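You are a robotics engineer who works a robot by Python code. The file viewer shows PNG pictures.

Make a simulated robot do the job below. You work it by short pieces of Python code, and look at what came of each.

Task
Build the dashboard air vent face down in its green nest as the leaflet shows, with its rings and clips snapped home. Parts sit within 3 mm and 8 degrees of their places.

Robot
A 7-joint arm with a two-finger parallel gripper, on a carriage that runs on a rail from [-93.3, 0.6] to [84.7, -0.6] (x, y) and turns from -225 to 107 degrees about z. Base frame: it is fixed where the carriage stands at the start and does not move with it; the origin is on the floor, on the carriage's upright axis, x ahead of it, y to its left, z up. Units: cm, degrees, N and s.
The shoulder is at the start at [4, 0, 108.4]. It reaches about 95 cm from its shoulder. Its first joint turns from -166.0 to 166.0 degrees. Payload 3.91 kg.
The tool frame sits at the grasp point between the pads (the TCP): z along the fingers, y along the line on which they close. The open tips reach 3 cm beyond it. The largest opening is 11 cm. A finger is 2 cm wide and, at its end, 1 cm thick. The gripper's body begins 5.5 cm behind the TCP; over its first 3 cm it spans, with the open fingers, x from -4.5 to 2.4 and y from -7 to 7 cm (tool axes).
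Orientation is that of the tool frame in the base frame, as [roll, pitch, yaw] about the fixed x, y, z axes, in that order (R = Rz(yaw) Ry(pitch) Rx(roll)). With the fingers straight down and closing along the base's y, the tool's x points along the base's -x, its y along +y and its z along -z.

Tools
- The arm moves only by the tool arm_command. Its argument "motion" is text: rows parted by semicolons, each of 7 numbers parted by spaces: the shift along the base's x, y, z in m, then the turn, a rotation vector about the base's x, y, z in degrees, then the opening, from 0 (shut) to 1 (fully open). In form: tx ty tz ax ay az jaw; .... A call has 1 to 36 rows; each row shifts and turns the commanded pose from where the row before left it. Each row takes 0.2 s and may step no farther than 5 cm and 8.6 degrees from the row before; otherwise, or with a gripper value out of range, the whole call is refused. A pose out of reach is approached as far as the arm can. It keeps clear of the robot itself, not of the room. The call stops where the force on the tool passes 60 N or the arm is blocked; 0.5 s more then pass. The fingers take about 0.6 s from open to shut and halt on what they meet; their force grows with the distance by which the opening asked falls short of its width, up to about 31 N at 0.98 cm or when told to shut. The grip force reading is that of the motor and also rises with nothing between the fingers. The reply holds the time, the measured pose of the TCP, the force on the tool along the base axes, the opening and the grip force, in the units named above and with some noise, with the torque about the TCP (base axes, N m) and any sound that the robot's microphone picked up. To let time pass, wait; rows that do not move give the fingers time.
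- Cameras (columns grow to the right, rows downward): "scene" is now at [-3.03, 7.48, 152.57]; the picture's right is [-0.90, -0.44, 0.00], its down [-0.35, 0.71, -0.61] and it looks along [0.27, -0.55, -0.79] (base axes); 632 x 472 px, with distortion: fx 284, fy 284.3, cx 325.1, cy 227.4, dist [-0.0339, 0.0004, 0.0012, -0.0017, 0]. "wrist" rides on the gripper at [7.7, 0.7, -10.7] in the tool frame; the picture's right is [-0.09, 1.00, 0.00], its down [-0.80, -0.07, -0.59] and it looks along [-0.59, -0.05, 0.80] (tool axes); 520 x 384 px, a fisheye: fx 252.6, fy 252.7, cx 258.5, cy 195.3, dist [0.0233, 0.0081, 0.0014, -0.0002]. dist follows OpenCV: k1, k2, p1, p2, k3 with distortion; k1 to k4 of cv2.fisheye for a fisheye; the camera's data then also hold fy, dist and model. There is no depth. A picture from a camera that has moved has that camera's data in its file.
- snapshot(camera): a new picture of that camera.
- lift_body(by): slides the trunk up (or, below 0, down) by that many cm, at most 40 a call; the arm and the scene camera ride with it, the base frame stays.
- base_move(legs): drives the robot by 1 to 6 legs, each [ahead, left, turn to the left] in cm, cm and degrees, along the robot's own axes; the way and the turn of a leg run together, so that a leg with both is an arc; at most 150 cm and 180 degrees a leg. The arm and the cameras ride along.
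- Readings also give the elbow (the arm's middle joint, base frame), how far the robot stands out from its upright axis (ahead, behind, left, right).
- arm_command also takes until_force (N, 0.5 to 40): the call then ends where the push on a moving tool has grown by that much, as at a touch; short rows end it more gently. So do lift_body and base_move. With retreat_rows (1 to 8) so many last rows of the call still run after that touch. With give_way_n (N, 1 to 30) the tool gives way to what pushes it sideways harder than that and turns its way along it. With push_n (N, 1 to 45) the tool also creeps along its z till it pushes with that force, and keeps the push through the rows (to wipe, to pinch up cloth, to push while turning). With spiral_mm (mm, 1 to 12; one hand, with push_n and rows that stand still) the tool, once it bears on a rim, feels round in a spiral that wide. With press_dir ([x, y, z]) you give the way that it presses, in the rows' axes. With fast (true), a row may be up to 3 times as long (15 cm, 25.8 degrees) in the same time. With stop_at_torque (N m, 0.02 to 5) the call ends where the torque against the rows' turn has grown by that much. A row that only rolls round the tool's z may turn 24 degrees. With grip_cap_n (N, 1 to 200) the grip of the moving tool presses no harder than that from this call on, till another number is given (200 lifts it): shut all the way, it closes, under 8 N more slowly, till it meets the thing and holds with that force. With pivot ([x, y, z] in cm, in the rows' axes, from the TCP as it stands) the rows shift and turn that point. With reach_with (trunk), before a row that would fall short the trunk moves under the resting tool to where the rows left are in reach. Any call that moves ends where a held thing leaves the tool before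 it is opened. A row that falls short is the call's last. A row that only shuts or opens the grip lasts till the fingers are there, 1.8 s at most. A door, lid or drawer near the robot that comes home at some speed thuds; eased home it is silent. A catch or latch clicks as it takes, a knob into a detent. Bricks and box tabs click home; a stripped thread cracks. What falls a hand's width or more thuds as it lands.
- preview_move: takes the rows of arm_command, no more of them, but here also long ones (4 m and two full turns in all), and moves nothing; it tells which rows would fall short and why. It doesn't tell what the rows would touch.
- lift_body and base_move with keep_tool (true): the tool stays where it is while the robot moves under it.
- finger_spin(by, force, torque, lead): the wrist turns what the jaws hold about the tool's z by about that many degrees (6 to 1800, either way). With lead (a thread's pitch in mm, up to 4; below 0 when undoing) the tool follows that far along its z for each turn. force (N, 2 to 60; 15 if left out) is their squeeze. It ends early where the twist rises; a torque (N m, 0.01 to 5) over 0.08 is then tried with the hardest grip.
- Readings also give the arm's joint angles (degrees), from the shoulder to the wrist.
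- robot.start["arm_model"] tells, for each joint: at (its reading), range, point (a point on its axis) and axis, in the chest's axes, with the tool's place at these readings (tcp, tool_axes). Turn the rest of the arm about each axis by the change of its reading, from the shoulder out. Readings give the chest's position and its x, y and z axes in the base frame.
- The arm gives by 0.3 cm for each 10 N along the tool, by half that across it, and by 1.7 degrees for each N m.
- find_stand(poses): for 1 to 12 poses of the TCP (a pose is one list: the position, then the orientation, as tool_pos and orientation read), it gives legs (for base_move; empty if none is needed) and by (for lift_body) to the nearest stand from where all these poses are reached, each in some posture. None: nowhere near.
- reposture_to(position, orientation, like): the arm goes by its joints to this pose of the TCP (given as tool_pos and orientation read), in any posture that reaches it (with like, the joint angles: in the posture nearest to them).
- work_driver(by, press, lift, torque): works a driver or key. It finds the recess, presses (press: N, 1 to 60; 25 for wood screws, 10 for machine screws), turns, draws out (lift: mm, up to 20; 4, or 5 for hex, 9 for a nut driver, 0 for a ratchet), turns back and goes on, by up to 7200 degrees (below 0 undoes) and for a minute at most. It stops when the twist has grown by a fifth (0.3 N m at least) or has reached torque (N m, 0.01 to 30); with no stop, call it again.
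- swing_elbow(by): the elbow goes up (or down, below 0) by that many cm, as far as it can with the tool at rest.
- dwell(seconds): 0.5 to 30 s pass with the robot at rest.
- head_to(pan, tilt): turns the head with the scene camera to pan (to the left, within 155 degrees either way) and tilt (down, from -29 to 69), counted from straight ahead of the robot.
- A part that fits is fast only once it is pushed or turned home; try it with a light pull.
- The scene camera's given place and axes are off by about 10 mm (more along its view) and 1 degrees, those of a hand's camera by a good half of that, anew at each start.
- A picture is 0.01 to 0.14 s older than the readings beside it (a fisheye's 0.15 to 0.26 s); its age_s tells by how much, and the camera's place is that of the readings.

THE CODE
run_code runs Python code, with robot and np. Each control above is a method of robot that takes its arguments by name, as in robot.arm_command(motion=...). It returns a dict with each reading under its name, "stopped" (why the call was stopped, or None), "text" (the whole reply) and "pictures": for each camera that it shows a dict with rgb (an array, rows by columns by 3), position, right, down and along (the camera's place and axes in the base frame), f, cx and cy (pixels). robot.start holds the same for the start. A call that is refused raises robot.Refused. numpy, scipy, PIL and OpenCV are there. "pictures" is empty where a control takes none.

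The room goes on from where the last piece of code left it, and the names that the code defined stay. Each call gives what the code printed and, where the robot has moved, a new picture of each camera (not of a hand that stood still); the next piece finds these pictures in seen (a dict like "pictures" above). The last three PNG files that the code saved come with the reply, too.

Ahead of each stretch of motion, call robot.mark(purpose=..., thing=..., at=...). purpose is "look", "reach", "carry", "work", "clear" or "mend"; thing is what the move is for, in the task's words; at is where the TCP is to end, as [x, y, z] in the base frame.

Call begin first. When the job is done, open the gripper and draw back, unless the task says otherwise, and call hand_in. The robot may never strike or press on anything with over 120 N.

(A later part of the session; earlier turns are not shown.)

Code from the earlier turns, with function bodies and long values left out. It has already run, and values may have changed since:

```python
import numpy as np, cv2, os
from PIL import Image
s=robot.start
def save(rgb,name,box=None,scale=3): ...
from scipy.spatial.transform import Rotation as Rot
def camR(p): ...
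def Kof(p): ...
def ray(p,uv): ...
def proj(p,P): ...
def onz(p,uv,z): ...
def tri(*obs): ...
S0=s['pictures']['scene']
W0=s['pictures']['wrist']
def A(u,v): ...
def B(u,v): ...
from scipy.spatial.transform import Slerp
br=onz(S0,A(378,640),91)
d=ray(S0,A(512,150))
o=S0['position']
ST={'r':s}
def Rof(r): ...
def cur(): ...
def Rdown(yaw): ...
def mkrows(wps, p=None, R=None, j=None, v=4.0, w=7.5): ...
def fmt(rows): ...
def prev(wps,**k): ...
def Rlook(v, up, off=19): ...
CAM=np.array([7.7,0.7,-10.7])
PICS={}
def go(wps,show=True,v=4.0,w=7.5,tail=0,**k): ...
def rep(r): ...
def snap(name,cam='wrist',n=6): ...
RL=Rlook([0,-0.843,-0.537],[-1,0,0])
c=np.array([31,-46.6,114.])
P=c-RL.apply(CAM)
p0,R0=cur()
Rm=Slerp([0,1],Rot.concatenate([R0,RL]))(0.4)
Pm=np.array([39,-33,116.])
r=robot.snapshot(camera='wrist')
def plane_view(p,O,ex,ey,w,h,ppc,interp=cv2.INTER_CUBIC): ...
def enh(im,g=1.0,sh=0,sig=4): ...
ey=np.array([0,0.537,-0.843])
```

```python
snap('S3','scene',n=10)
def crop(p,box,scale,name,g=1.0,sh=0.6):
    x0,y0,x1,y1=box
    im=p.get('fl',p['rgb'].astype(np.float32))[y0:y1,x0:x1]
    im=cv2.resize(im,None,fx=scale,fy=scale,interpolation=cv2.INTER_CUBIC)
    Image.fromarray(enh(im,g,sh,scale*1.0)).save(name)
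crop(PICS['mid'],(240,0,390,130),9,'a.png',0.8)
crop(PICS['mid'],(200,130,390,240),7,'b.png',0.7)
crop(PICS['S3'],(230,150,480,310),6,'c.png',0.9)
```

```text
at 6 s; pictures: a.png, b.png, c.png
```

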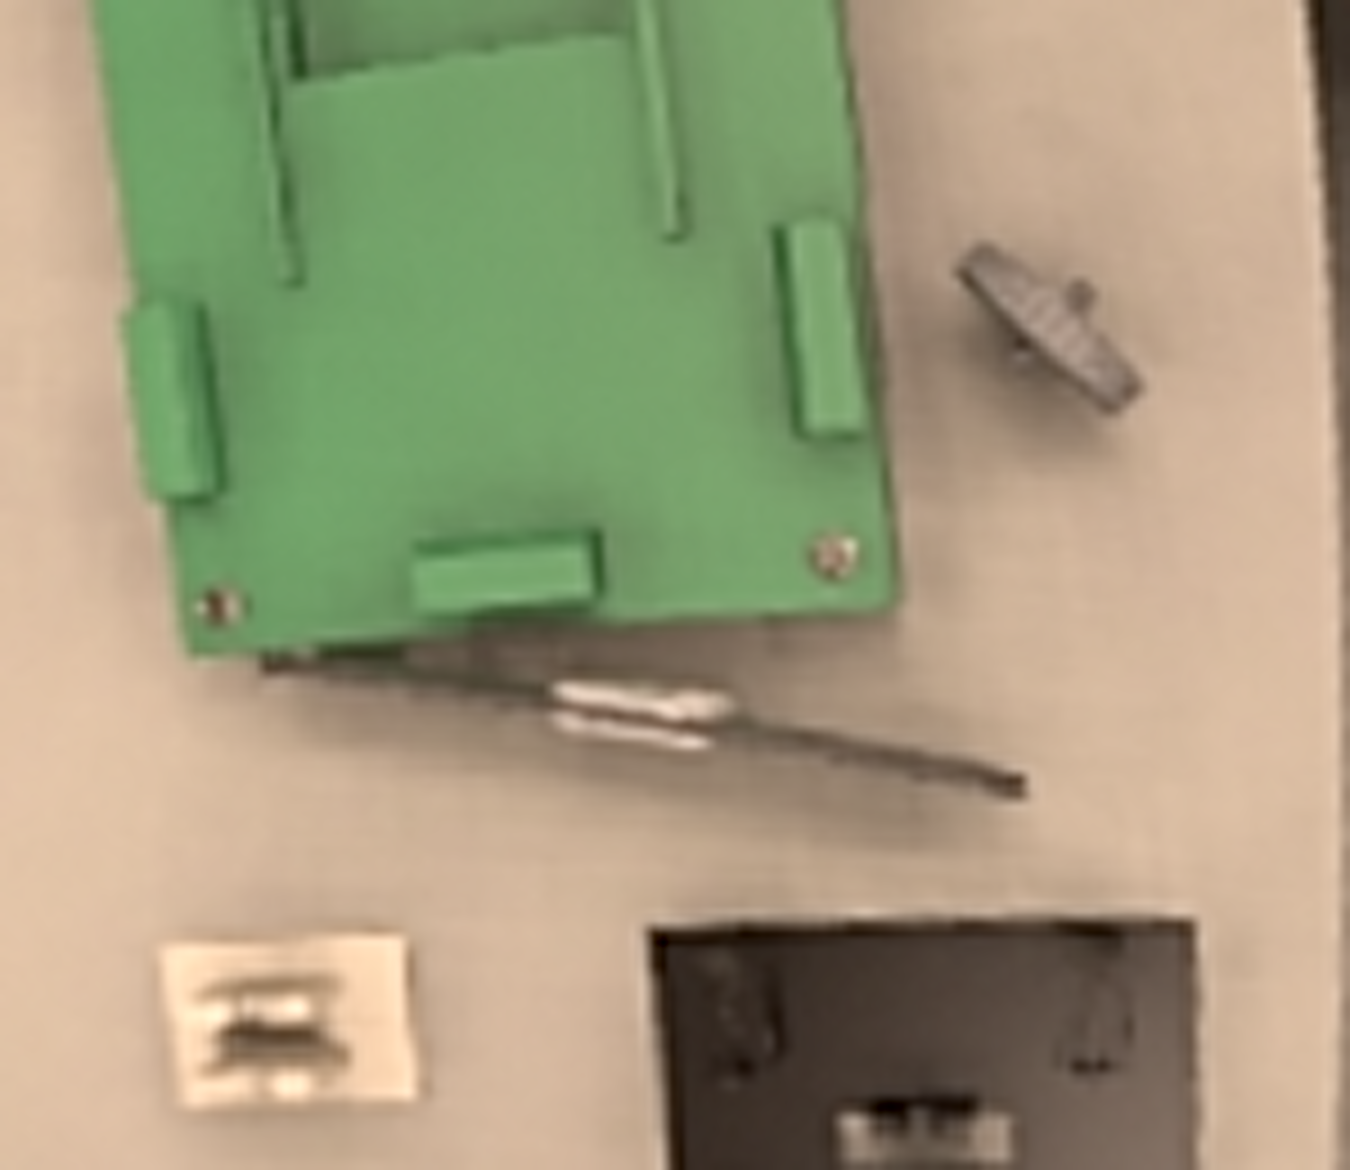

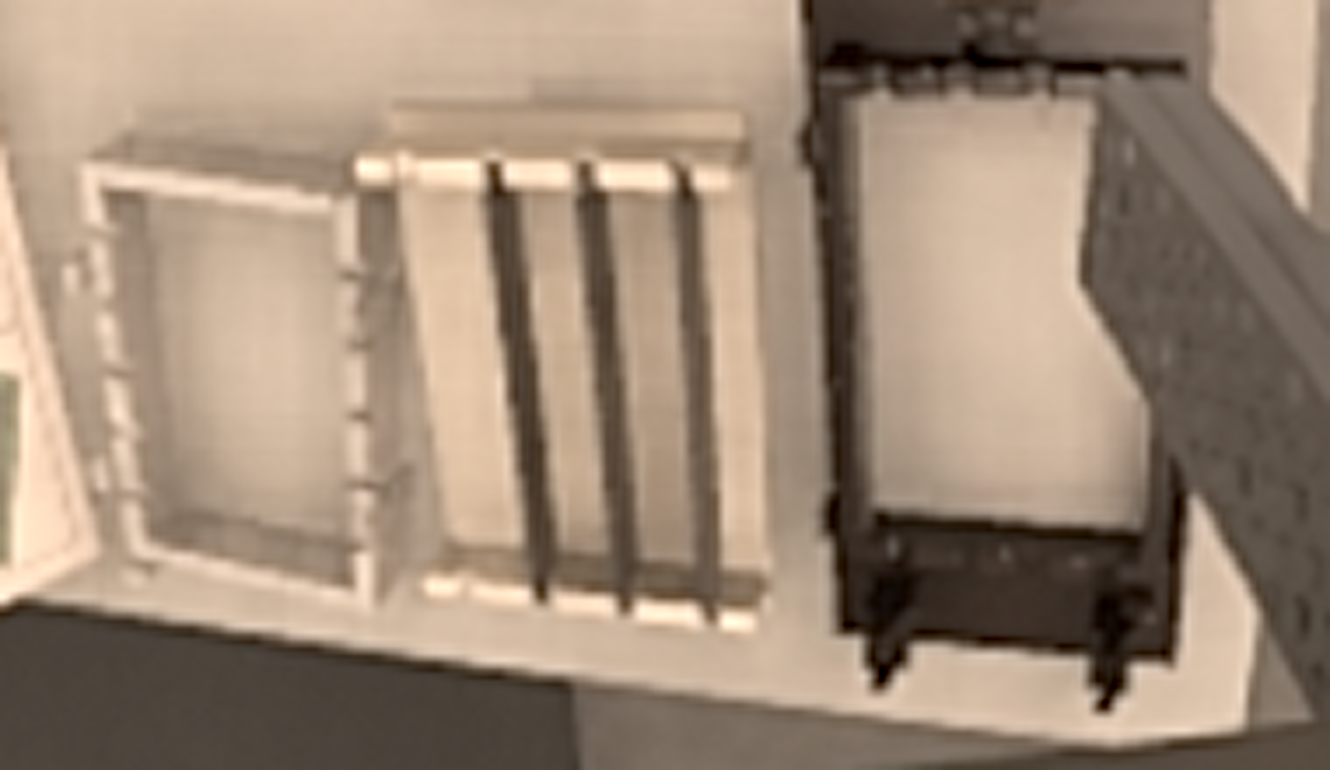

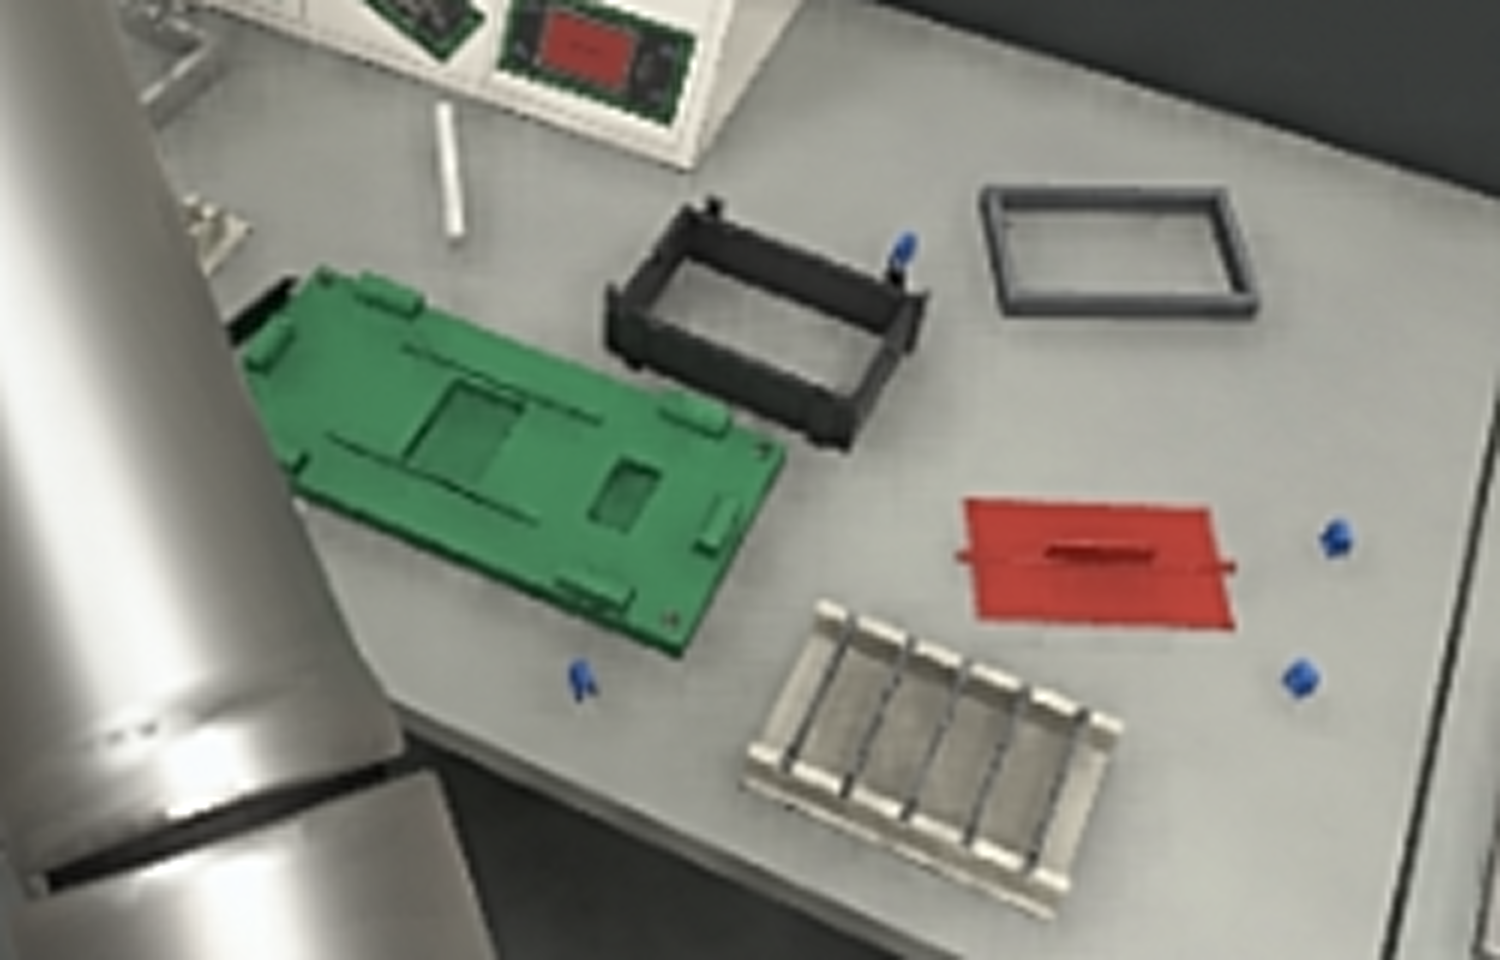

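```python
for i in range(5):
    p=robot.snapshot(camera='wrist')['pictures']['wrist']; print(p['position'],np.array2string(p['along'],precision=4),p['age_s'])
print(ST['r']['text'])
for nm in ('mid','L1','L2','L3'):
    p=PICS[nm]; print(nm, p['R'].inv().apply(p['position']-p['tcp']), np.array2string(p['R'].inv().apply(camR(p).T),precision=4).replace('\n',''))
p=W0; R=Rof(s); print(R.inv().apply(p['position']-np.array(s['tool_pos'])))
crop(PICS['L3'],(60,120,220,290),7,'a.png',0.7)
crop(PICS['L3'],(330,120,490,290),7,'b.png',0.7)
crop(PICS['L3'],(400,50,520,270),6,'c.png',1)
```

```text
[ 51.   -47.1  113.94] [ 0.2958 -0.8328 -0.4678] 0.229
[ 51.   -47.1  113.94] [ 0.2958 -0.8328 -0.4678] 0.229
[ 51.   -47.1  113.94] [ 0.2958 -0.8328 -0.4678] 0.229
[ 51.   -47.1  113.94] [ 0.2958 -0.8328 -0.4678] 0.229
[ 51.   -47.1  113.94] [ 0.2958 -0.8328 -0.4678] 0.229
time_s: 5.8
tool_pos: [55.0, -58.04, 107.63]
orientation: [-121.1, -10.2, 163.7]
contact_force: [-1.0, 1.3, -0.1]
torque: [-0.03, -0.02, 0.03]
opening: 10.99
grip_force: 0.1
joint angles: [43.1, 63.0, 21.3, 42.1, -80.3, 78.2, -3.9]
elbow: [30.84, -23.4, 122.55]
joints allow a turn about the tool's z of: [170.0, -160.0]
trunk travel left (down, up): [-52.9, 6.1]
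robot x, y, heading: [-0.07, 0.18, 0.0]
stands out: [105.7, 114.4, 22.0, 64.1]
chest position: [-0.01, 0.07, 108.38]
chest axes: [[1.0, -0.0001, 0.0003], [0.0001, 1.0, -0.0001], [-0.0003, 0.0001, 1.0]]
head pan, tilt: [-63.7, 52.4]
mid [  7.8    0.49 -10.67] [[-0.0869  0.9962  0.0007] [-0.801  -0.0695 -0.5946] [-0.5923 -0.0522  0.8041]]
L1 [  7.88   0.47 -10.6 ] [[-0.0886  0.9961  0.0009] [-0.8004 -0.0707 -0.5953] [-0.5928 -0.0535  0.8035]]
L2 [  7.59   0.56 -10.41] [[-0.087   0.9962  0.0004] [-0.8014 -0.0697 -0.5941] [-0.5918 -0.052   0.8045]]
L3 [  7.92   0.57 -10.61] [[-0.0914  0.9958 -0.0002] [-0.8005 -0.0735 -0.5948] [-0.5923 -0.0543  0.8038]]
[  7.94   0.61 -10.7 ]
at 6 s; pictures: a.png, b.png, c.png
```

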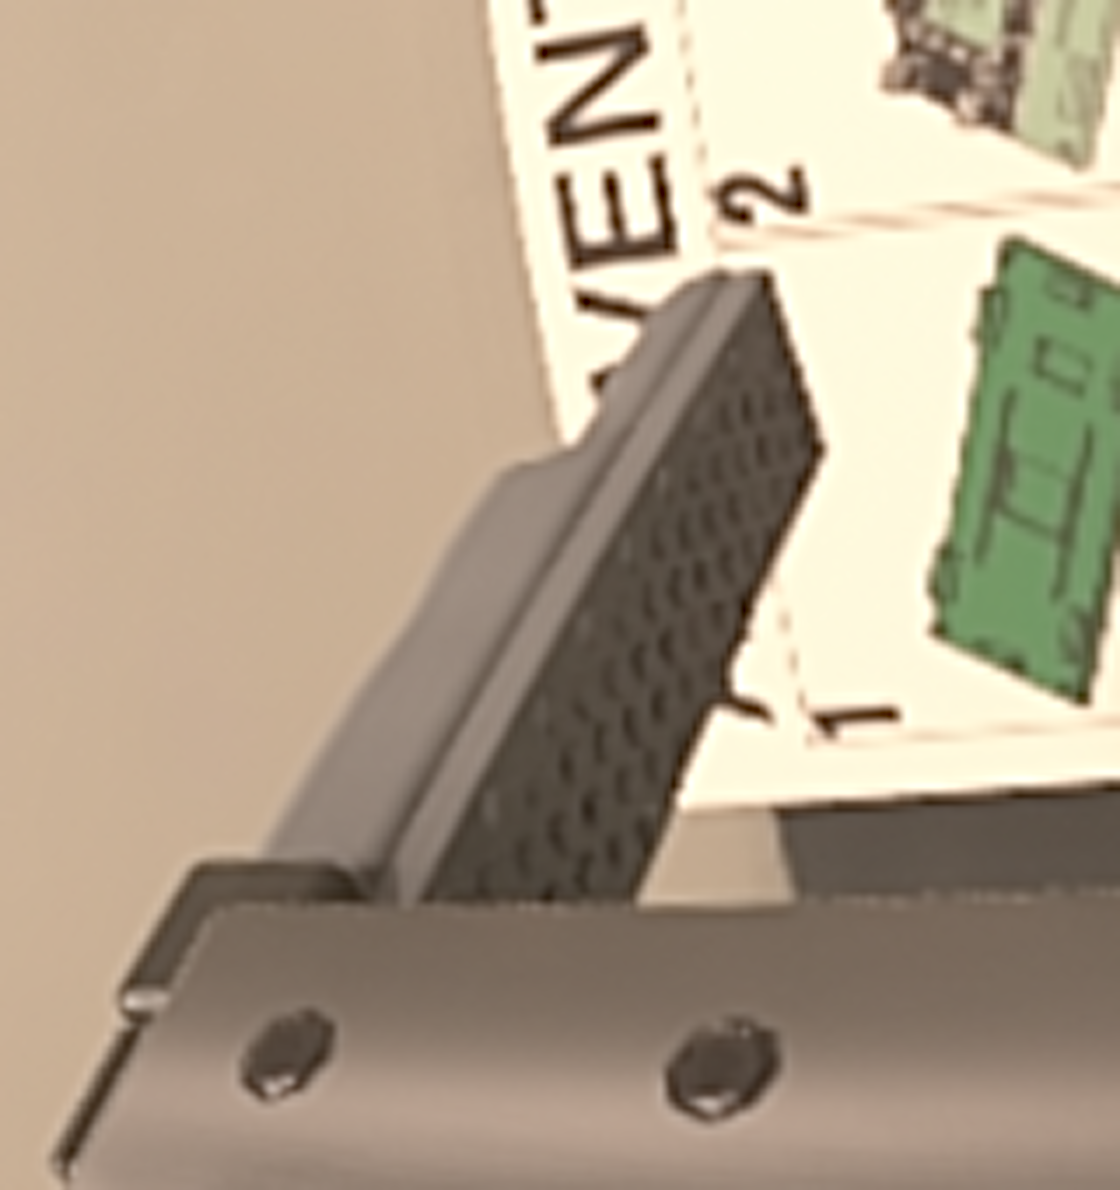

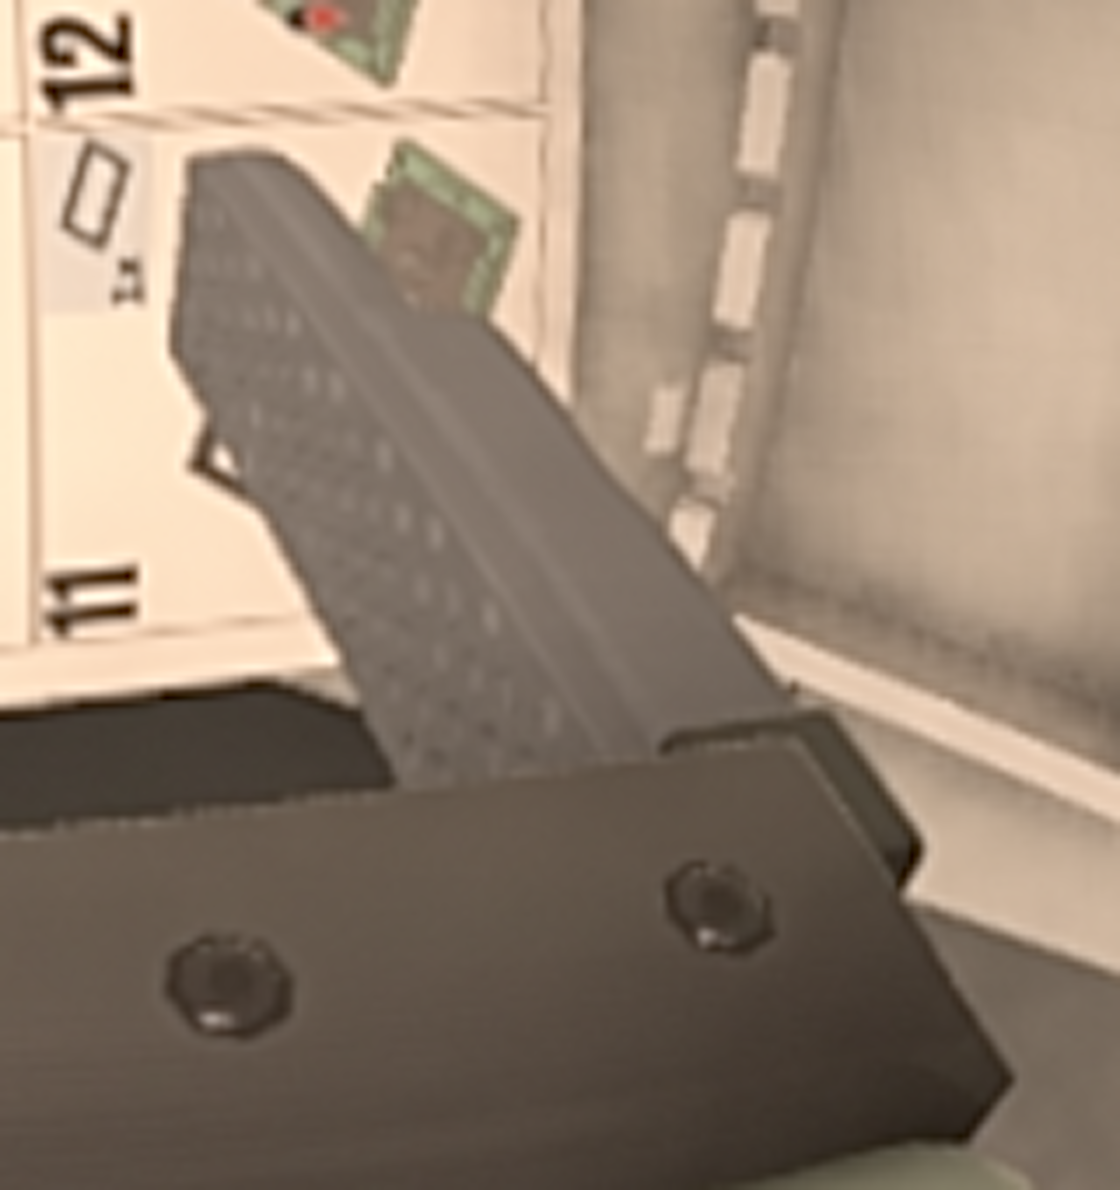

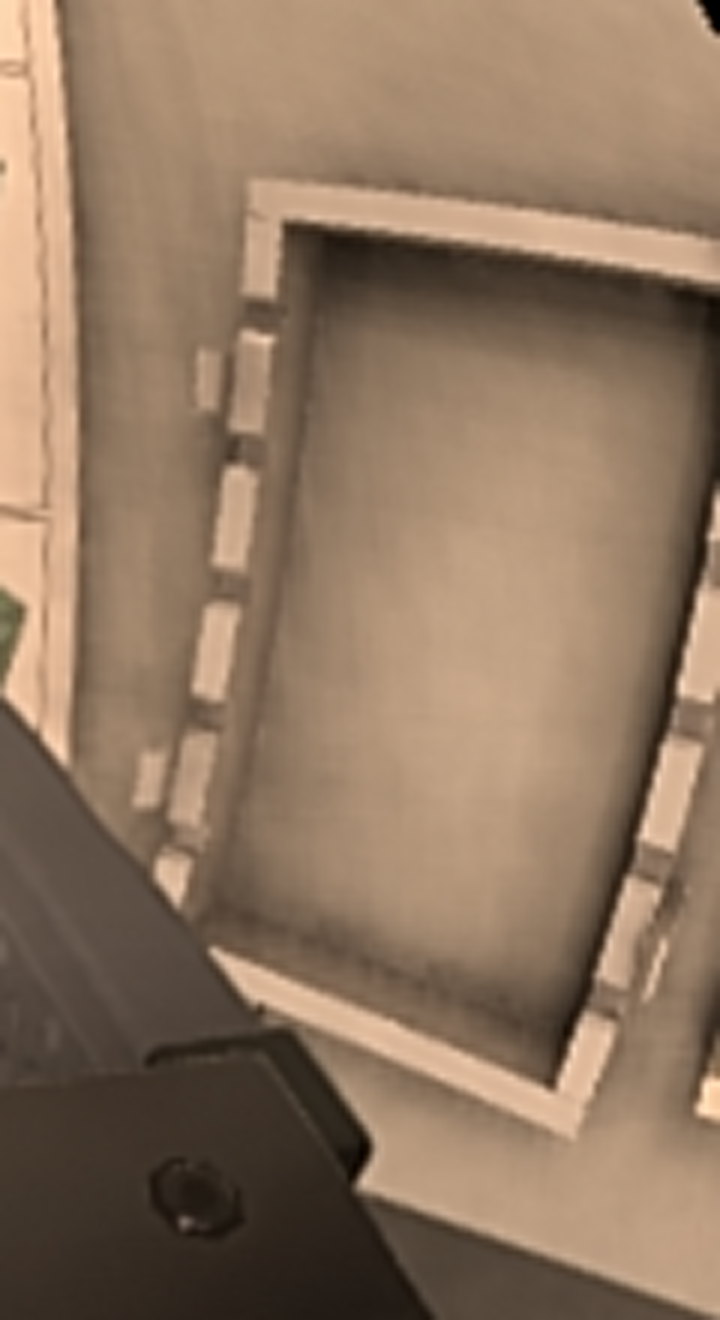

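```python
W0['tcp']=np.array(s['tool_pos']); W0['R']=Rof(s); W0['open']=10.99; W0['fl']=W0['rgb'].astype(np.float32); PICS['W0']=W0
Ms=[PICS[n]['R'].inv()*Rot.from_matrix(camR(PICS[n])) for n in ('W0','mid','L1','L2','L3')]
M0=Rot.concatenate(Ms).mean()
print(np.array2string(M0.as_matrix().T,precision=4))
def toolof(p):
    R=Rot.from_matrix(camR(p))*M0.inv(); return np.array(p['position'])-R.apply(CAM),R
t0=np.array(s['tool_pos'])
cmds=[t0]; 
cmds.append(cmds[-1]+Pm-t0); cmds.append(cmds[-1]+P-PICS['mid']['tcp']); cmds.append(cmds[-1]+P+[10,0,0]-PICS['L1']['tcp']); cmds.append(cmds[-1]+P+[20,0,0]-PICS['L2']['tcp'])
for n,c in zip(('W0','mid','L1','L2','L3'),cmds):
    t,R=toolof(PICS[n]); print(n,t,'-cmd',t-c,'-read',t-PICS[n]['tcp'],R.as_euler('xyz',degrees=True))
a=robot.snapshot(camera='wrist')['pictures']['wrist']['rgb'].astype(float); b=robot.snapshot(camera='wrist')['pictures']['wrist']['rgb'].astype(float); print('noise',(a-b).std())
pt=dict(W0); pt['position']=CAM; m=M0.as_matrix(); pt['right'],pt['down'],pt['along']=m[:,0],m[:,1],m[:,2]
print(proj(pt,[[1,-5.5,3],[-1,-5.5,3],[1,5.5,3],[-1,5.5,3]]))
obs=[(60+768/7-.5,120+272/7-.5),(60+824/7-.5,120+450/7-.5),(330+190/7-.5,120+158/7-.5),(330+170/7-.5,120+350/7-.5)]
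print(np.array(obs))
print([onz(pt,o,3) for o in obs])
```

```text
[[-0.0883  0.9961  0.0008]
 [-0.8007 -0.0705 -0.595 ]
 [-0.5926 -0.0531  0.8038]]
W0 [ 44.34 -13.02 117.47] -cmd [-0.22 -0.1   0.01] -read [-0.22 -0.1   0.01] [-179.93   -0.03 -179.96]
mid [ 38.89 -33.02 116.11] -cmd [-0.11 -0.02  0.11] -read [-0.11 -0.19  0.05] [-157.01   -6.05  175.16]
L1 [ 34.72 -57.86 107.86] -cmd [-0.08 -0.06  0.12] -read [-0.2  -0.16  0.17] [-120.99   -9.87  163.81]
L2 [ 44.53 -57.8  107.89] -cmd [-0.14 -0.09  0.03] -read [-0.01 -0.33 -0.06] [-121.02  -10.1   163.69]
L3 [ 54.76 -58.13 107.74] -cmd [-0.17 -0.26  0.01] -read [-0.24 -0.09  0.11] [-121.14  -10.05  163.6 ]
noise 4.785433390138278
[[170.62 158.24]
 [178.48 184.2 ]
 [346.2  144.37]
 [343.43 172.02]]
[[169.21 158.36]
 [177.21 183.79]
 [356.64 142.07]
 [353.79 169.5 ]]
[array([ 1. , -5.6,  3. ]), array([-0.96, -5.58,  3.  ]), array([1.13, 6.18, 3.  ]), array([-0.85,  6.21,  3.  ])]
at 6 s; pictures: none, as the robot has not moved
```

```python
from PIL import ImageDraw
def ortho(p,x0,x1,y0,y1,z,ppc,name=None,g=0.8,sh=0.5,grid=True,step=None,pts=None,lines=None):
    # as seen by a person at the robot: x decreases to the right, y increases downward
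    im=enh(plane_view(p,[x1,y0,z],[-1,0,0],[0,1,0],x1-x0,y1-y0,ppc),g,sh,max(1,ppc/14))
    I=Image.fromarray(im); d=ImageDraw.Draw(I)
    step=step or (5 if x1-x0>24 else 1)
    if grid:
        for x in np.arange(np.ceil(x0/step)*step,x1,step):
            u=(x1-x)*ppc; d.line([(u,0),(u,10)],fill=(0,0,255)); d.text((u+2,10),'%g'%x,fill=(0,0,255))
            for y in np.arange(np.ceil(y0/step)*step,y1,step):
                v=(y-y0)*ppc; d.ellipse([u-1,v-1,u+1,v+1],fill=(0,0,255))
        for y in np.arange(np.ceil(y0/step)*step,y1,step):
            v=(y-y0)*ppc; d.line([(0,v),(10,v)],fill=(0,0,255)); d.text((12,v-5),'%g'%y,fill=(0,0,255))
    if name: I.save(name)
    return I
ortho(PICS['mid'],18,66,-58,-18,91.3,28,'a.png')
ortho(PICS['S3'],-22,45,-66,-18,91.3,21,'b.png')
```

```text
at 6 s; pictures: a.png, b.png
```

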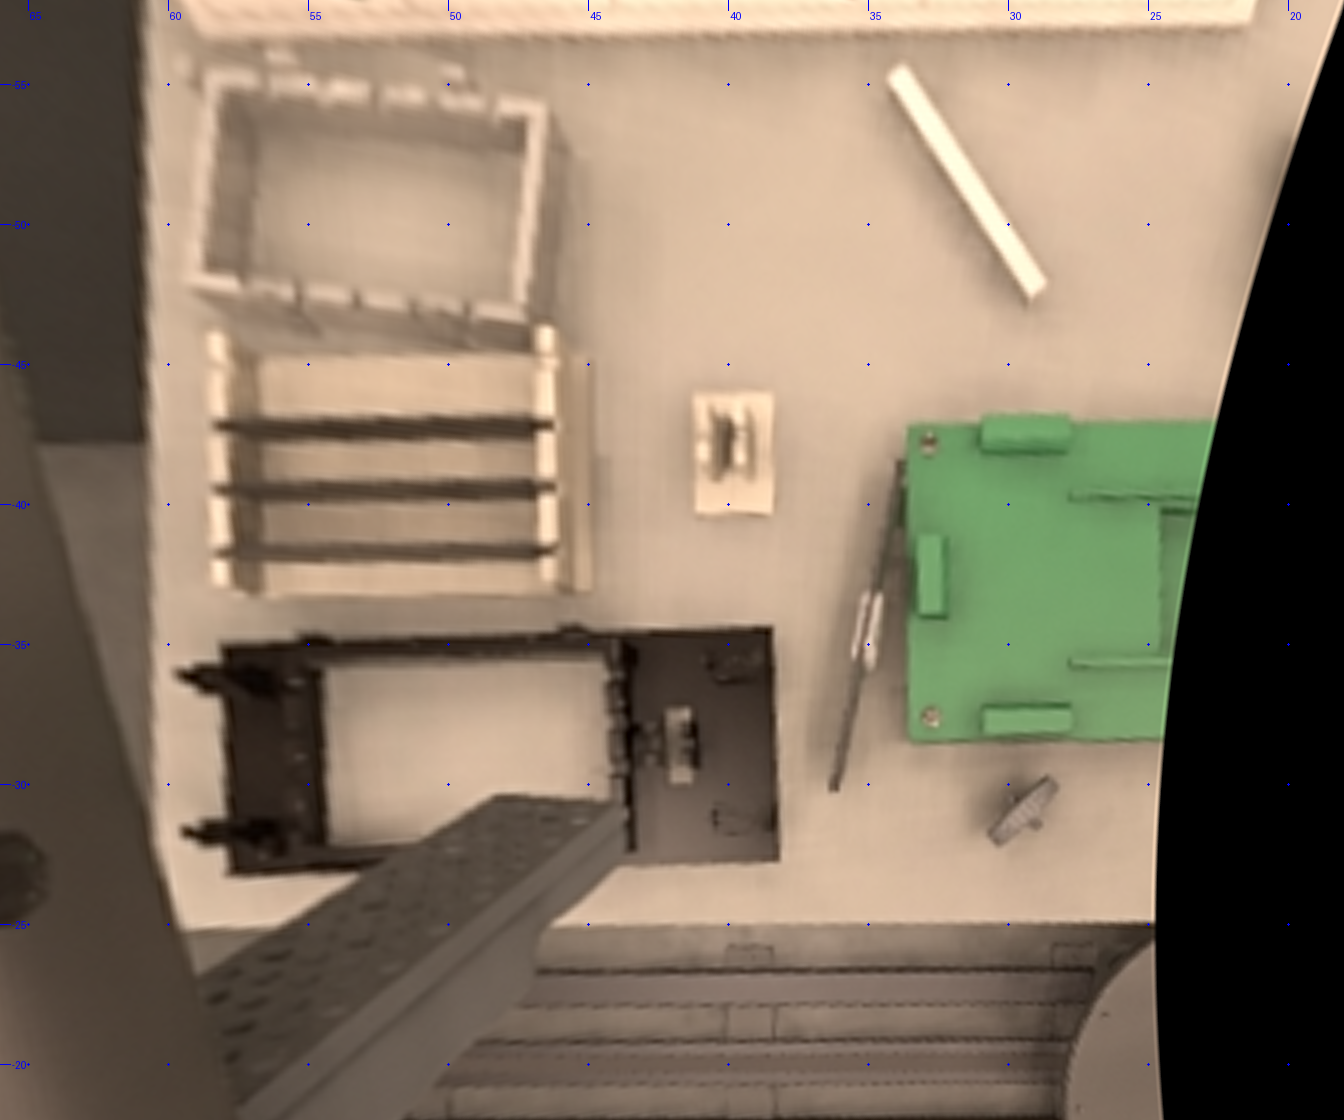

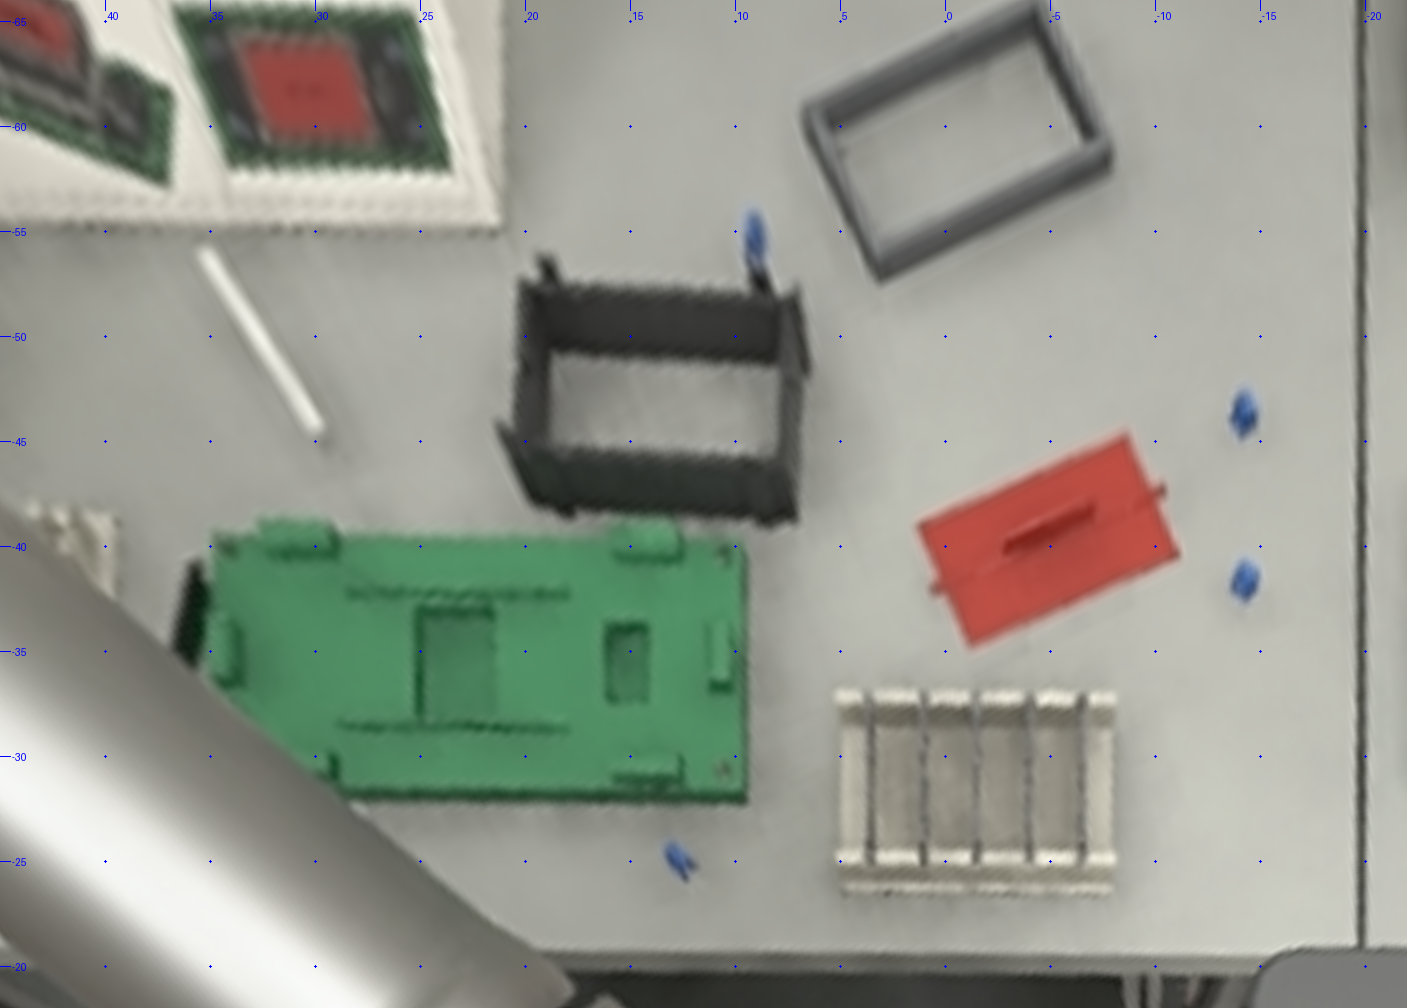

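```python
def cur():
    p=robot.snapshot(camera='wrist')['pictures']['wrist']; return toolof(p)
_rep=rep
def rep(r):
    t,R=cur(); e=(R*Rdown(0).inv()).as_euler('xyz',degrees=True)
    print('t',r['time_s'],'TCP',t,'tilt/yaw',e,'F',r['contact_force'],'T',r['torque'],'open',r['opening'],'grip',r['grip_force'],'| stopped:',r['stopped'])
    known=('time_s','tool_pos','orientation','contact_force','torque','opening','grip_force','joint angles','elbow','trunk travel','robot x','stands out','chest','head pan','joints allow')
    for l in r['text'].split('\n'):
        if not l.startswith(known): print('   >',l)
robot.mark(purpose='reach',thing='bezel',at=[48,-31,94])
t,R=cur()
Rm=Slerp([0,1],Rot.concatenate([R,Rdown(0)]))(0.65)
go([([50,-45,107],Rm,1)]); snap('B1',n=10)
go([([45,-31.5,103],Rdown(0),1)]); snap('B2',n=10)
crop(PICS['B1'],(0,0,520,260),3,'a.png',0.7)
crop(PICS['B2'],(110,0,410,250),5,'b.png',0.55)
```

```text
t 7.5 TCP [ 49.98 -44.86 107.12] tilt/yaw [-20.18   5.48  -3.77] F [-1.0, 0.4, 0.8] T [0.03, 0.0, 0.0] open 10.99 grip 0.0 | stopped: None
t 8.7 TCP [ 45.24 -31.31 103.  ] tilt/yaw [-0.01  0.31  0.04] F [0.0, 0.0, -0.4] T [-0.01, 0.01, 0.0] open 10.99 grip 0.1 | stopped: None
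at 9 s; pictures: scene, wrist, a.png, b.png
```

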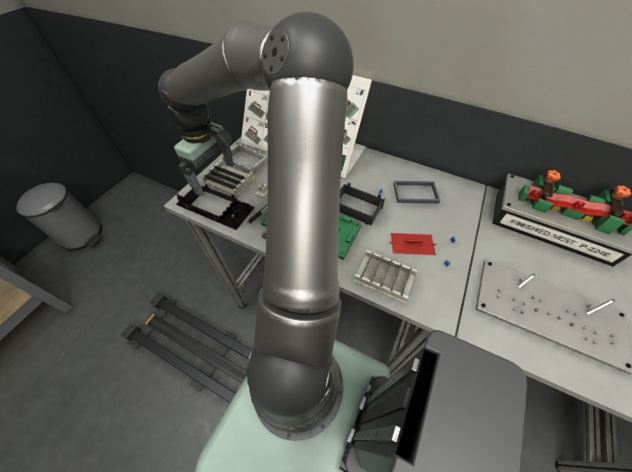

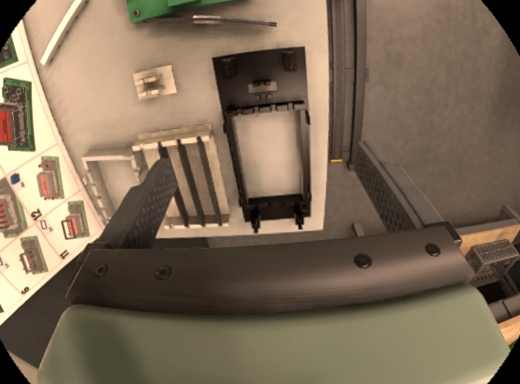

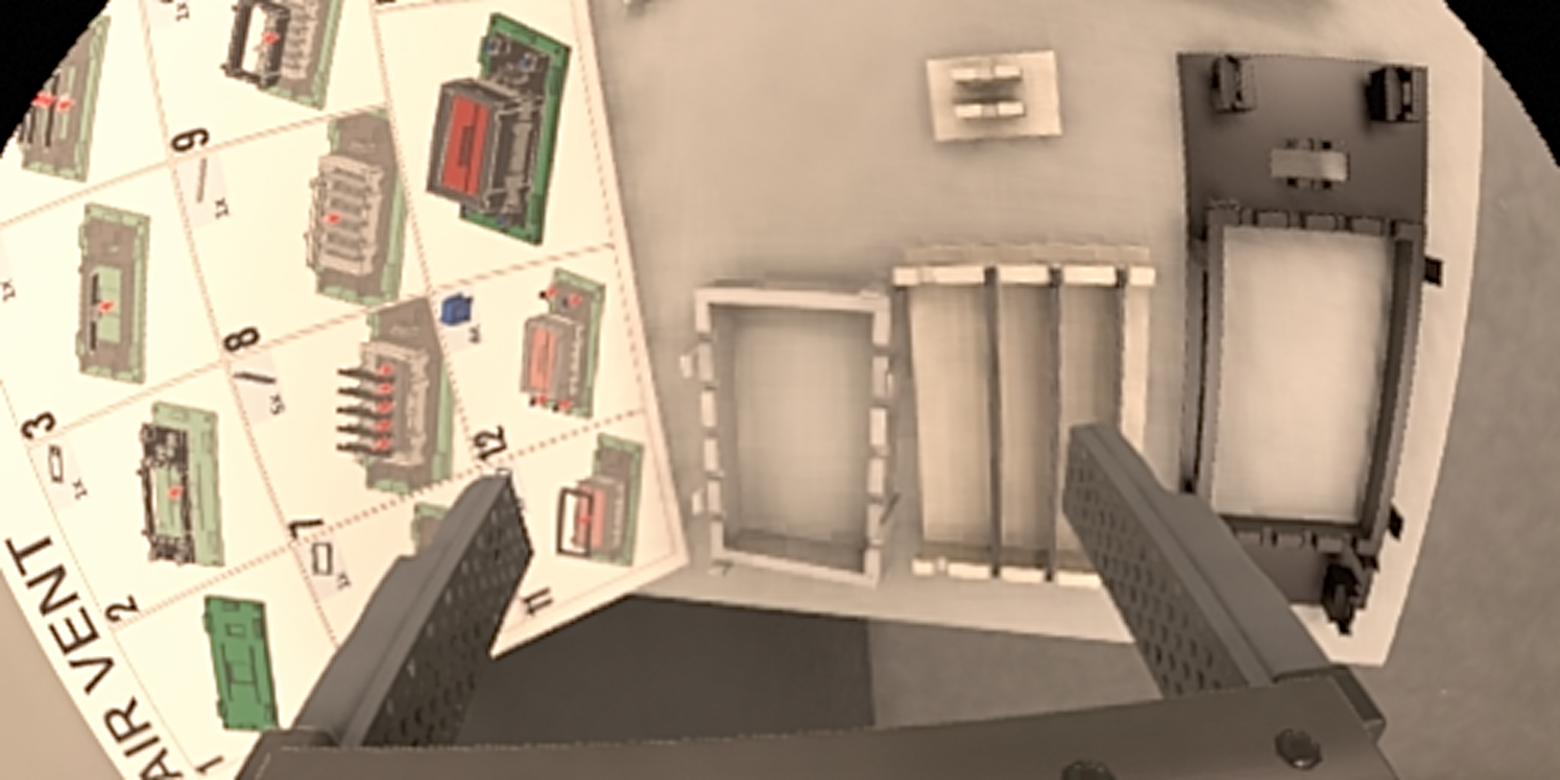

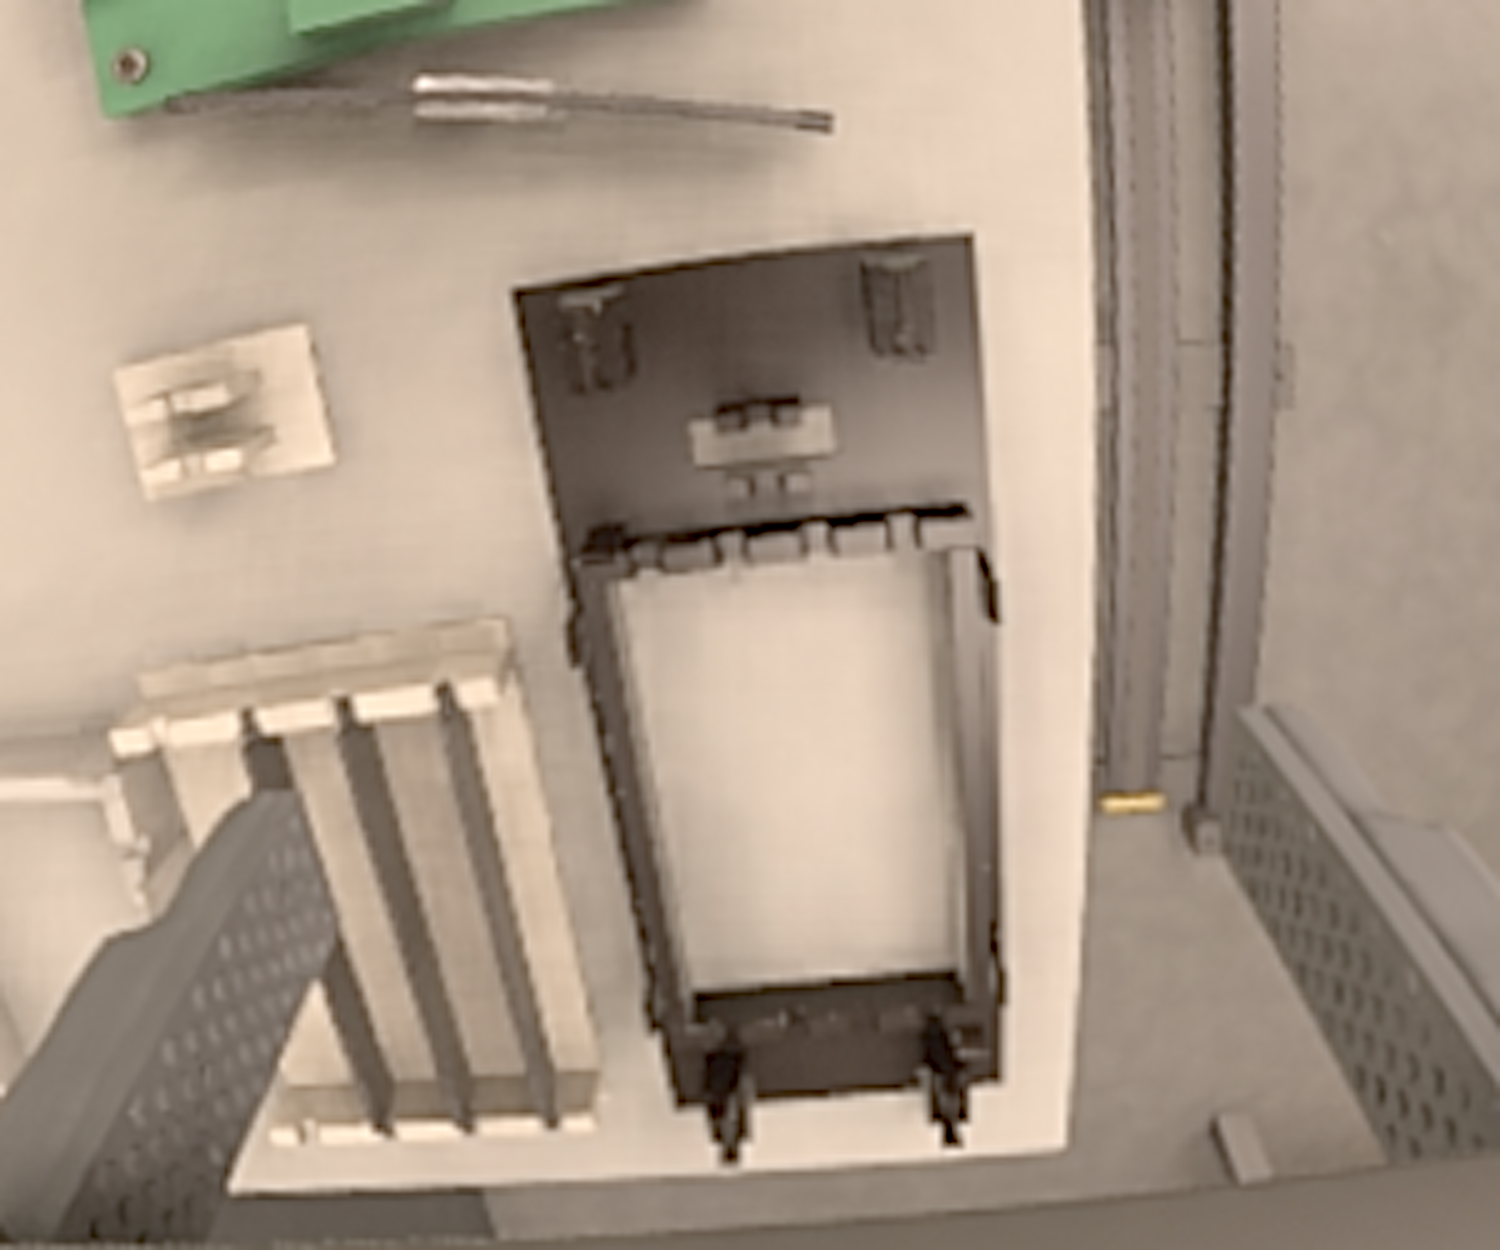

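```python
from scipy.optimize import least_squares
# mask of free picture area with open fingers
def freemask():
    m=np.full((384,520),255,np.uint8)
    cv2.fillPoly(m,[np.array([(0,300),(70,240),(95,235),(127,182),(160,154),(174,154),(182,185),(156,246),(384,230),(350,172),(353,138),(375,138),(404,162),(465,222),(520,280),(520,384),(0,384)])],0)
    yy,xx=np.mgrid[:384,:520]; m[np.hypot(xx-258.5,yy-195.3)>272]=0
    m[:2]=0; m[:,:2]=0; m[:,-2:]=0
    return m
FM=freemask()
for n in PICS:
    p=PICS[n]
    if p['model']=='fisheye':
        p['tcp'],p['R']=toolof(p)
def setmount(p,x):
    Rm=M0*Rot.from_rotvec(x[3:6],degrees=True); m=(p['R']*Rm).as_matrix()
    q=dict(p); q['position']=p['tcp']+p['R'].apply(CAM+x[:3]); q['right'],q['down'],q['along']=m[:,0],m[:,1],m[:,2]
    return q
def rect(p,O,ex,ey,w,h,ppc):
    us=(np.arange(int(w*ppc)))/ppc; vs=(np.arange(int(h*ppc)))/ppc
    U,V=np.meshgrid(us,vs); X=np.array(O)[None,None]+U[...,None]*np.array(ex)+V[...,None]*np.array(ey)
    uv=proj(p,X).astype(np.float32)
    g=cv2.remap(p['fl'].mean(2),uv[...,0],uv[...,1],cv2.INTER_CUBIC); m=cv2.remap(FM,uv[...,0],uv[...,1],cv2.INTER_NEAREST)
    return g,m
def tracks(views,refs,x,O,ex,ey,w,h,ppc=16,hw=14,sr=16,thr=0.85,blur=1.2):
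    O,ex,ey=map(np.array,(O,ex,ey))
    Q={n:setmount(PICS[n],x) for n in views}; Rr={n:rect(Q[n],O,ex,ey,w,h,ppc) for n in views}
    Rr={n:(cv2.GaussianBlur(g,(0,0),blur),m) for n,(g,m) in Rr.items()}
    T=[]
    for ref in refs:
        g,m=Rr[ref]; me=cv2.erode(m,np.ones((2*hw+3,2*hw+3),np.uint8),borderValue=0)
        f=cv2.goodFeaturesToTrack(g,70,0.05,18,mask=me,blockSize=9)
        for u,v in f[:,0].astype(int):
            t=g[v-hw:v+hw+1,u-hw:u+hw+1]; ob={ref:proj(Q[ref],O+u/ppc*ex+v/ppc*ey)}
            for n in views:
                if n==ref: continue
                g2,m2=Rr[n]; a,b=max(0,u-hw-sr),max(0,v-hw-sr)
                win=g2[b:v+hw+sr+1,a:u+hw+sr+1]
                c=cv2.matchTemplate(win,t,cv2.TM_CCOEFF_NORMED); _,mx,_,(i,j)=cv2.minMaxLoc(c)
                if mx<thr or i in(0,c.shape[1]-1) or j in (0,c.shape[0]-1): continue
                if m2[b+j:b+j+2*hw+1,a+i:a+i+2*hw+1].min()==0: continue
                di=0.5*(c[j,i-1]-c[j,i+1])/(c[j,i-1]-2*c[j,i]+c[j,i+1]); dj=0.5*(c[j-1,i]-c[j+1,i])/(c[j-1,i]-2*c[j,i]+c[j+1,i])
                ob[n]=proj(Q[n],O+(a+i+hw+di)/ppc*ex+(b+j+hw+dj)/ppc*ey)
            if len(ob)>=3: T.append(ob)
    return T
views=['W0','mid','L1','L2','L3','B1','B2']
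eyl=np.array([0,0.537,-0.843])
TL=tracks(views,['L1','L2','L3'],np.zeros(6),np.array([60,-71.24,115.33])+2*eyl,[-1,0,0],eyl,39,25,sr=22)
print(len(TL),{n:sum(n in t for t in TL) for n in views})
def solve_pts(T,Q):
    n=len(T); Am=np.zeros((n,3,3)); bm=np.zeros((n,3)); idx={}
    for v,q in Q.items():
        ii=[i for i,t in enumerate(T) if v in t]
        if not ii: continue
        uv=np.array([T[i][v] for i in ii]); d=rays(q,uv); idx[v]=(ii,uv,d)
    X=None
    for it in range(2):
        Am[:]=0;bm[:]=0
        for v,(ii,uv,d) in idx.items():
            w=np.ones(len(ii)) if X is None else 1/np.sum((X[ii]-Q[v]['position'])**2,1)
            Mx=(np.eye(3)[None]-d[:,:,None]*d[:,None,:])*w[:,None,None]; Am[ii]+=Mx; bm[ii]+=Mx@Q[v]['position']
        X=np.linalg.solve(Am,bm[...,None])[...,0]
    res={v:proj(Q[v],X[ii])-uv for v,(ii,uv,d) in idx.items()}
    return X,res
def rays(p,uv):
    x=(uv[:,0]-p['cx'])/p['f']; y=(uv[:,1]-p['cy'])/p['fy']; td=np.hypot(x,y); k=p['dist']; t=td.copy()
    for i in range(12): t=td/(1+k[0]*t**2+k[1]*t**4+k[2]*t**6+k[3]*t**8)
    s_=np.sin(t)/np.maximum(td,1e-9)
    return np.stack([s_*x,s_*y,np.cos(t)],1)@camR(p).T
def f(x):
    X,res=solve_pts(TL,{n:setmount(PICS[n],x) for n in views})
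    return np.concatenate([r.ravel() for r in res.values()]+[x[:3]/0.5*0.3,x[3:]/0.6*0.3])
r0=f(np.zeros(6)); sol=least_squares(f,np.zeros(6),loss='soft_l1',f_scale=0.4)
print(sol.x,np.median(abs(r0)),np.median(abs(sol.fun)), np.sqrt(np.diag(np.linalg.inv(sol.jac.T@sol.jac)))*0.3)
X,res=solve_pts(TL,{n:setmount(PICS[n],sol.x) for n in views})
for v,r in res.items(): print(v,np.median(r,0),np.median(abs(r),0))
```

```text
27 {'W0': 4, 'mid': 24, 'L1': 6, 'L2': 25, 'L3': 3, 'B1': 24, 'B2': 0}
[ 0.22 -0.12 -0.79  0.21  2.59  0.56] 1.1479230472334478 0.334548233406764 [0.51 0.19 0.11 0.15 0.12 0.09]
W0 [-2.18 -1.56] [2.18 1.56]
mid [ 0.21 -0.11] [0.26 0.43]
L1 [ 5.68 -0.12] [5.68 0.98]
L2 [-0.19 -0.01] [0.21 0.17]
L3 [0.57 1.28] [0.57 1.28]
B1 [-0.04  0.08] [0.31 0.12]
at 9 s; pictures: none, as the robot has not moved
```

```python
def fitplane(X):
    c=np.median(X,0); keep=np.ones(len(X),bool)
    for i in range(4):
        c=X[keep].mean(0); n=np.linalg.svd(X[keep]-c)[2][2]; d=(X-c)@n; keep=abs(d)<max(0.1,2.5*np.median(abs(d)))
    if n[2]<0: n=-n
    return c,n,np.median(abs(d))
x=np.zeros(6)
X,res=solve_pts(TL,{n:setmount(PICS[n],x) for n in views})
for it in range(3):
    c,n,e=fitplane(X); print('plane',c,n,e)
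    ex=np.array([-1.,0,0]); ex-=n*(ex@n); ex/=np.linalg.norm(ex); ey=np.cross(ex,n); ey*=np.sign(ey[1])
    O=np.array([60,-70,112.]); O-=n*((O-c)@n)
    TL=tracks(views,['L1','L2','L3'],x,O,ex,ey,39,26,sr=14,thr=0.82)
    print(len(TL),{n:sum(n in t for t in TL) for n in views})
    sol=least_squares(f,x,loss='cauchy',f_scale=0.4); x=sol.x
    print(sol.x,np.median(abs(sol.fun)), np.sqrt(np.diag(np.linalg.inv(sol.jac.T@sol.jac)))*0.3)
    X,res=solve_pts(TL,{n:setmount(PICS[n],x) for n in views})
for v,r in res.items(): print(v,np.median(r,0),np.median(abs(r),0))
ims=[rect(setmount(PICS[n],x),O,ex,ey,39,26,12)[0] for n in ['W0','mid','L1','L2','L3','B1']]
Image.fromarray(enh(np.vstack([np.hstack(ims[:3]),np.hstack(ims[3:])]))).save('a.png')
```

```text
plane [ 45.19 -67.63 101.39] [0.05 0.79 0.61] 0.5469269938653535
135 {'W0': 21, 'mid': 94, 'L1': 52, 'L2': 116, 'L3': 89, 'B1': 108, 'B2': 4}
[107.3   34.44  19.36   0.99   0.94   0.27] 0.4624910390514856 [2.77 0.88 0.52 0.06 0.05 0.03]
plane [-65.94 -35.11  80.43] [-0.04  0.84  0.53] 0.3006607125320625
Traceback (most recent call last):
  File "code12", line 14, in <module>
    TL=tracks(views,['L1','L2','L3'],x,O,ex,ey,39,26,sr=14,thr=0.82)
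  File "code11", line 33, in tracks
    for u,v in f[:,0].astype(int):
               ~^^^^^
TypeError: 'NoneType' object is not subscriptable
at 9 s; pictures: none, as the robot has not moved
```

```python
snap('B2a',n=10)
r=robot.dwell(seconds=0.5); ST['r']=r; rep(r)
snap('B2b',n=10)
for n in ('B2','B2a','B2b'):
    p=PICS[n]; print(n,p['position'],p['age_s'],cv2.phaseCorrelate(PICS['B2']['fl'].mean(2)[10:130,130:330].astype(float),p['fl'].mean(2)[10:130,130:330].astype(float)))
d=PICS['B2b']['fl']-PICS['B2']['fl']
Image.fromarray(np.clip(128+3*d,0,255).astype(np.uint8)).resize((1040,768)).save('a.png')
```

```text
t 9.2 TCP [ 45.22 -31.34 103.02] tilt/yaw [0.06 0.34 0.03] F [-0.4, 0.4, 0.0] T [0.01, 0.01, 0.02] open 10.99 grip 0.1 | stopped: None
   > mean force: [0.01, -0.63, 0.01]
B2 [ 37.6  -30.61 113.74] 0.238 ((0.0, 0.0), 1.0)
B2a [ 37.6  -30.61 113.74] 0.238 ((0.007391657904236126, 0.005107637961593525), 1.0026828579104985)
B2b [ 37.58 -30.65 113.77] 0.25 ((-7.479610999153664, 1.575362620382279), 0.8553720321979005)
at 9 s; pictures: scene, wrist, a.png
```

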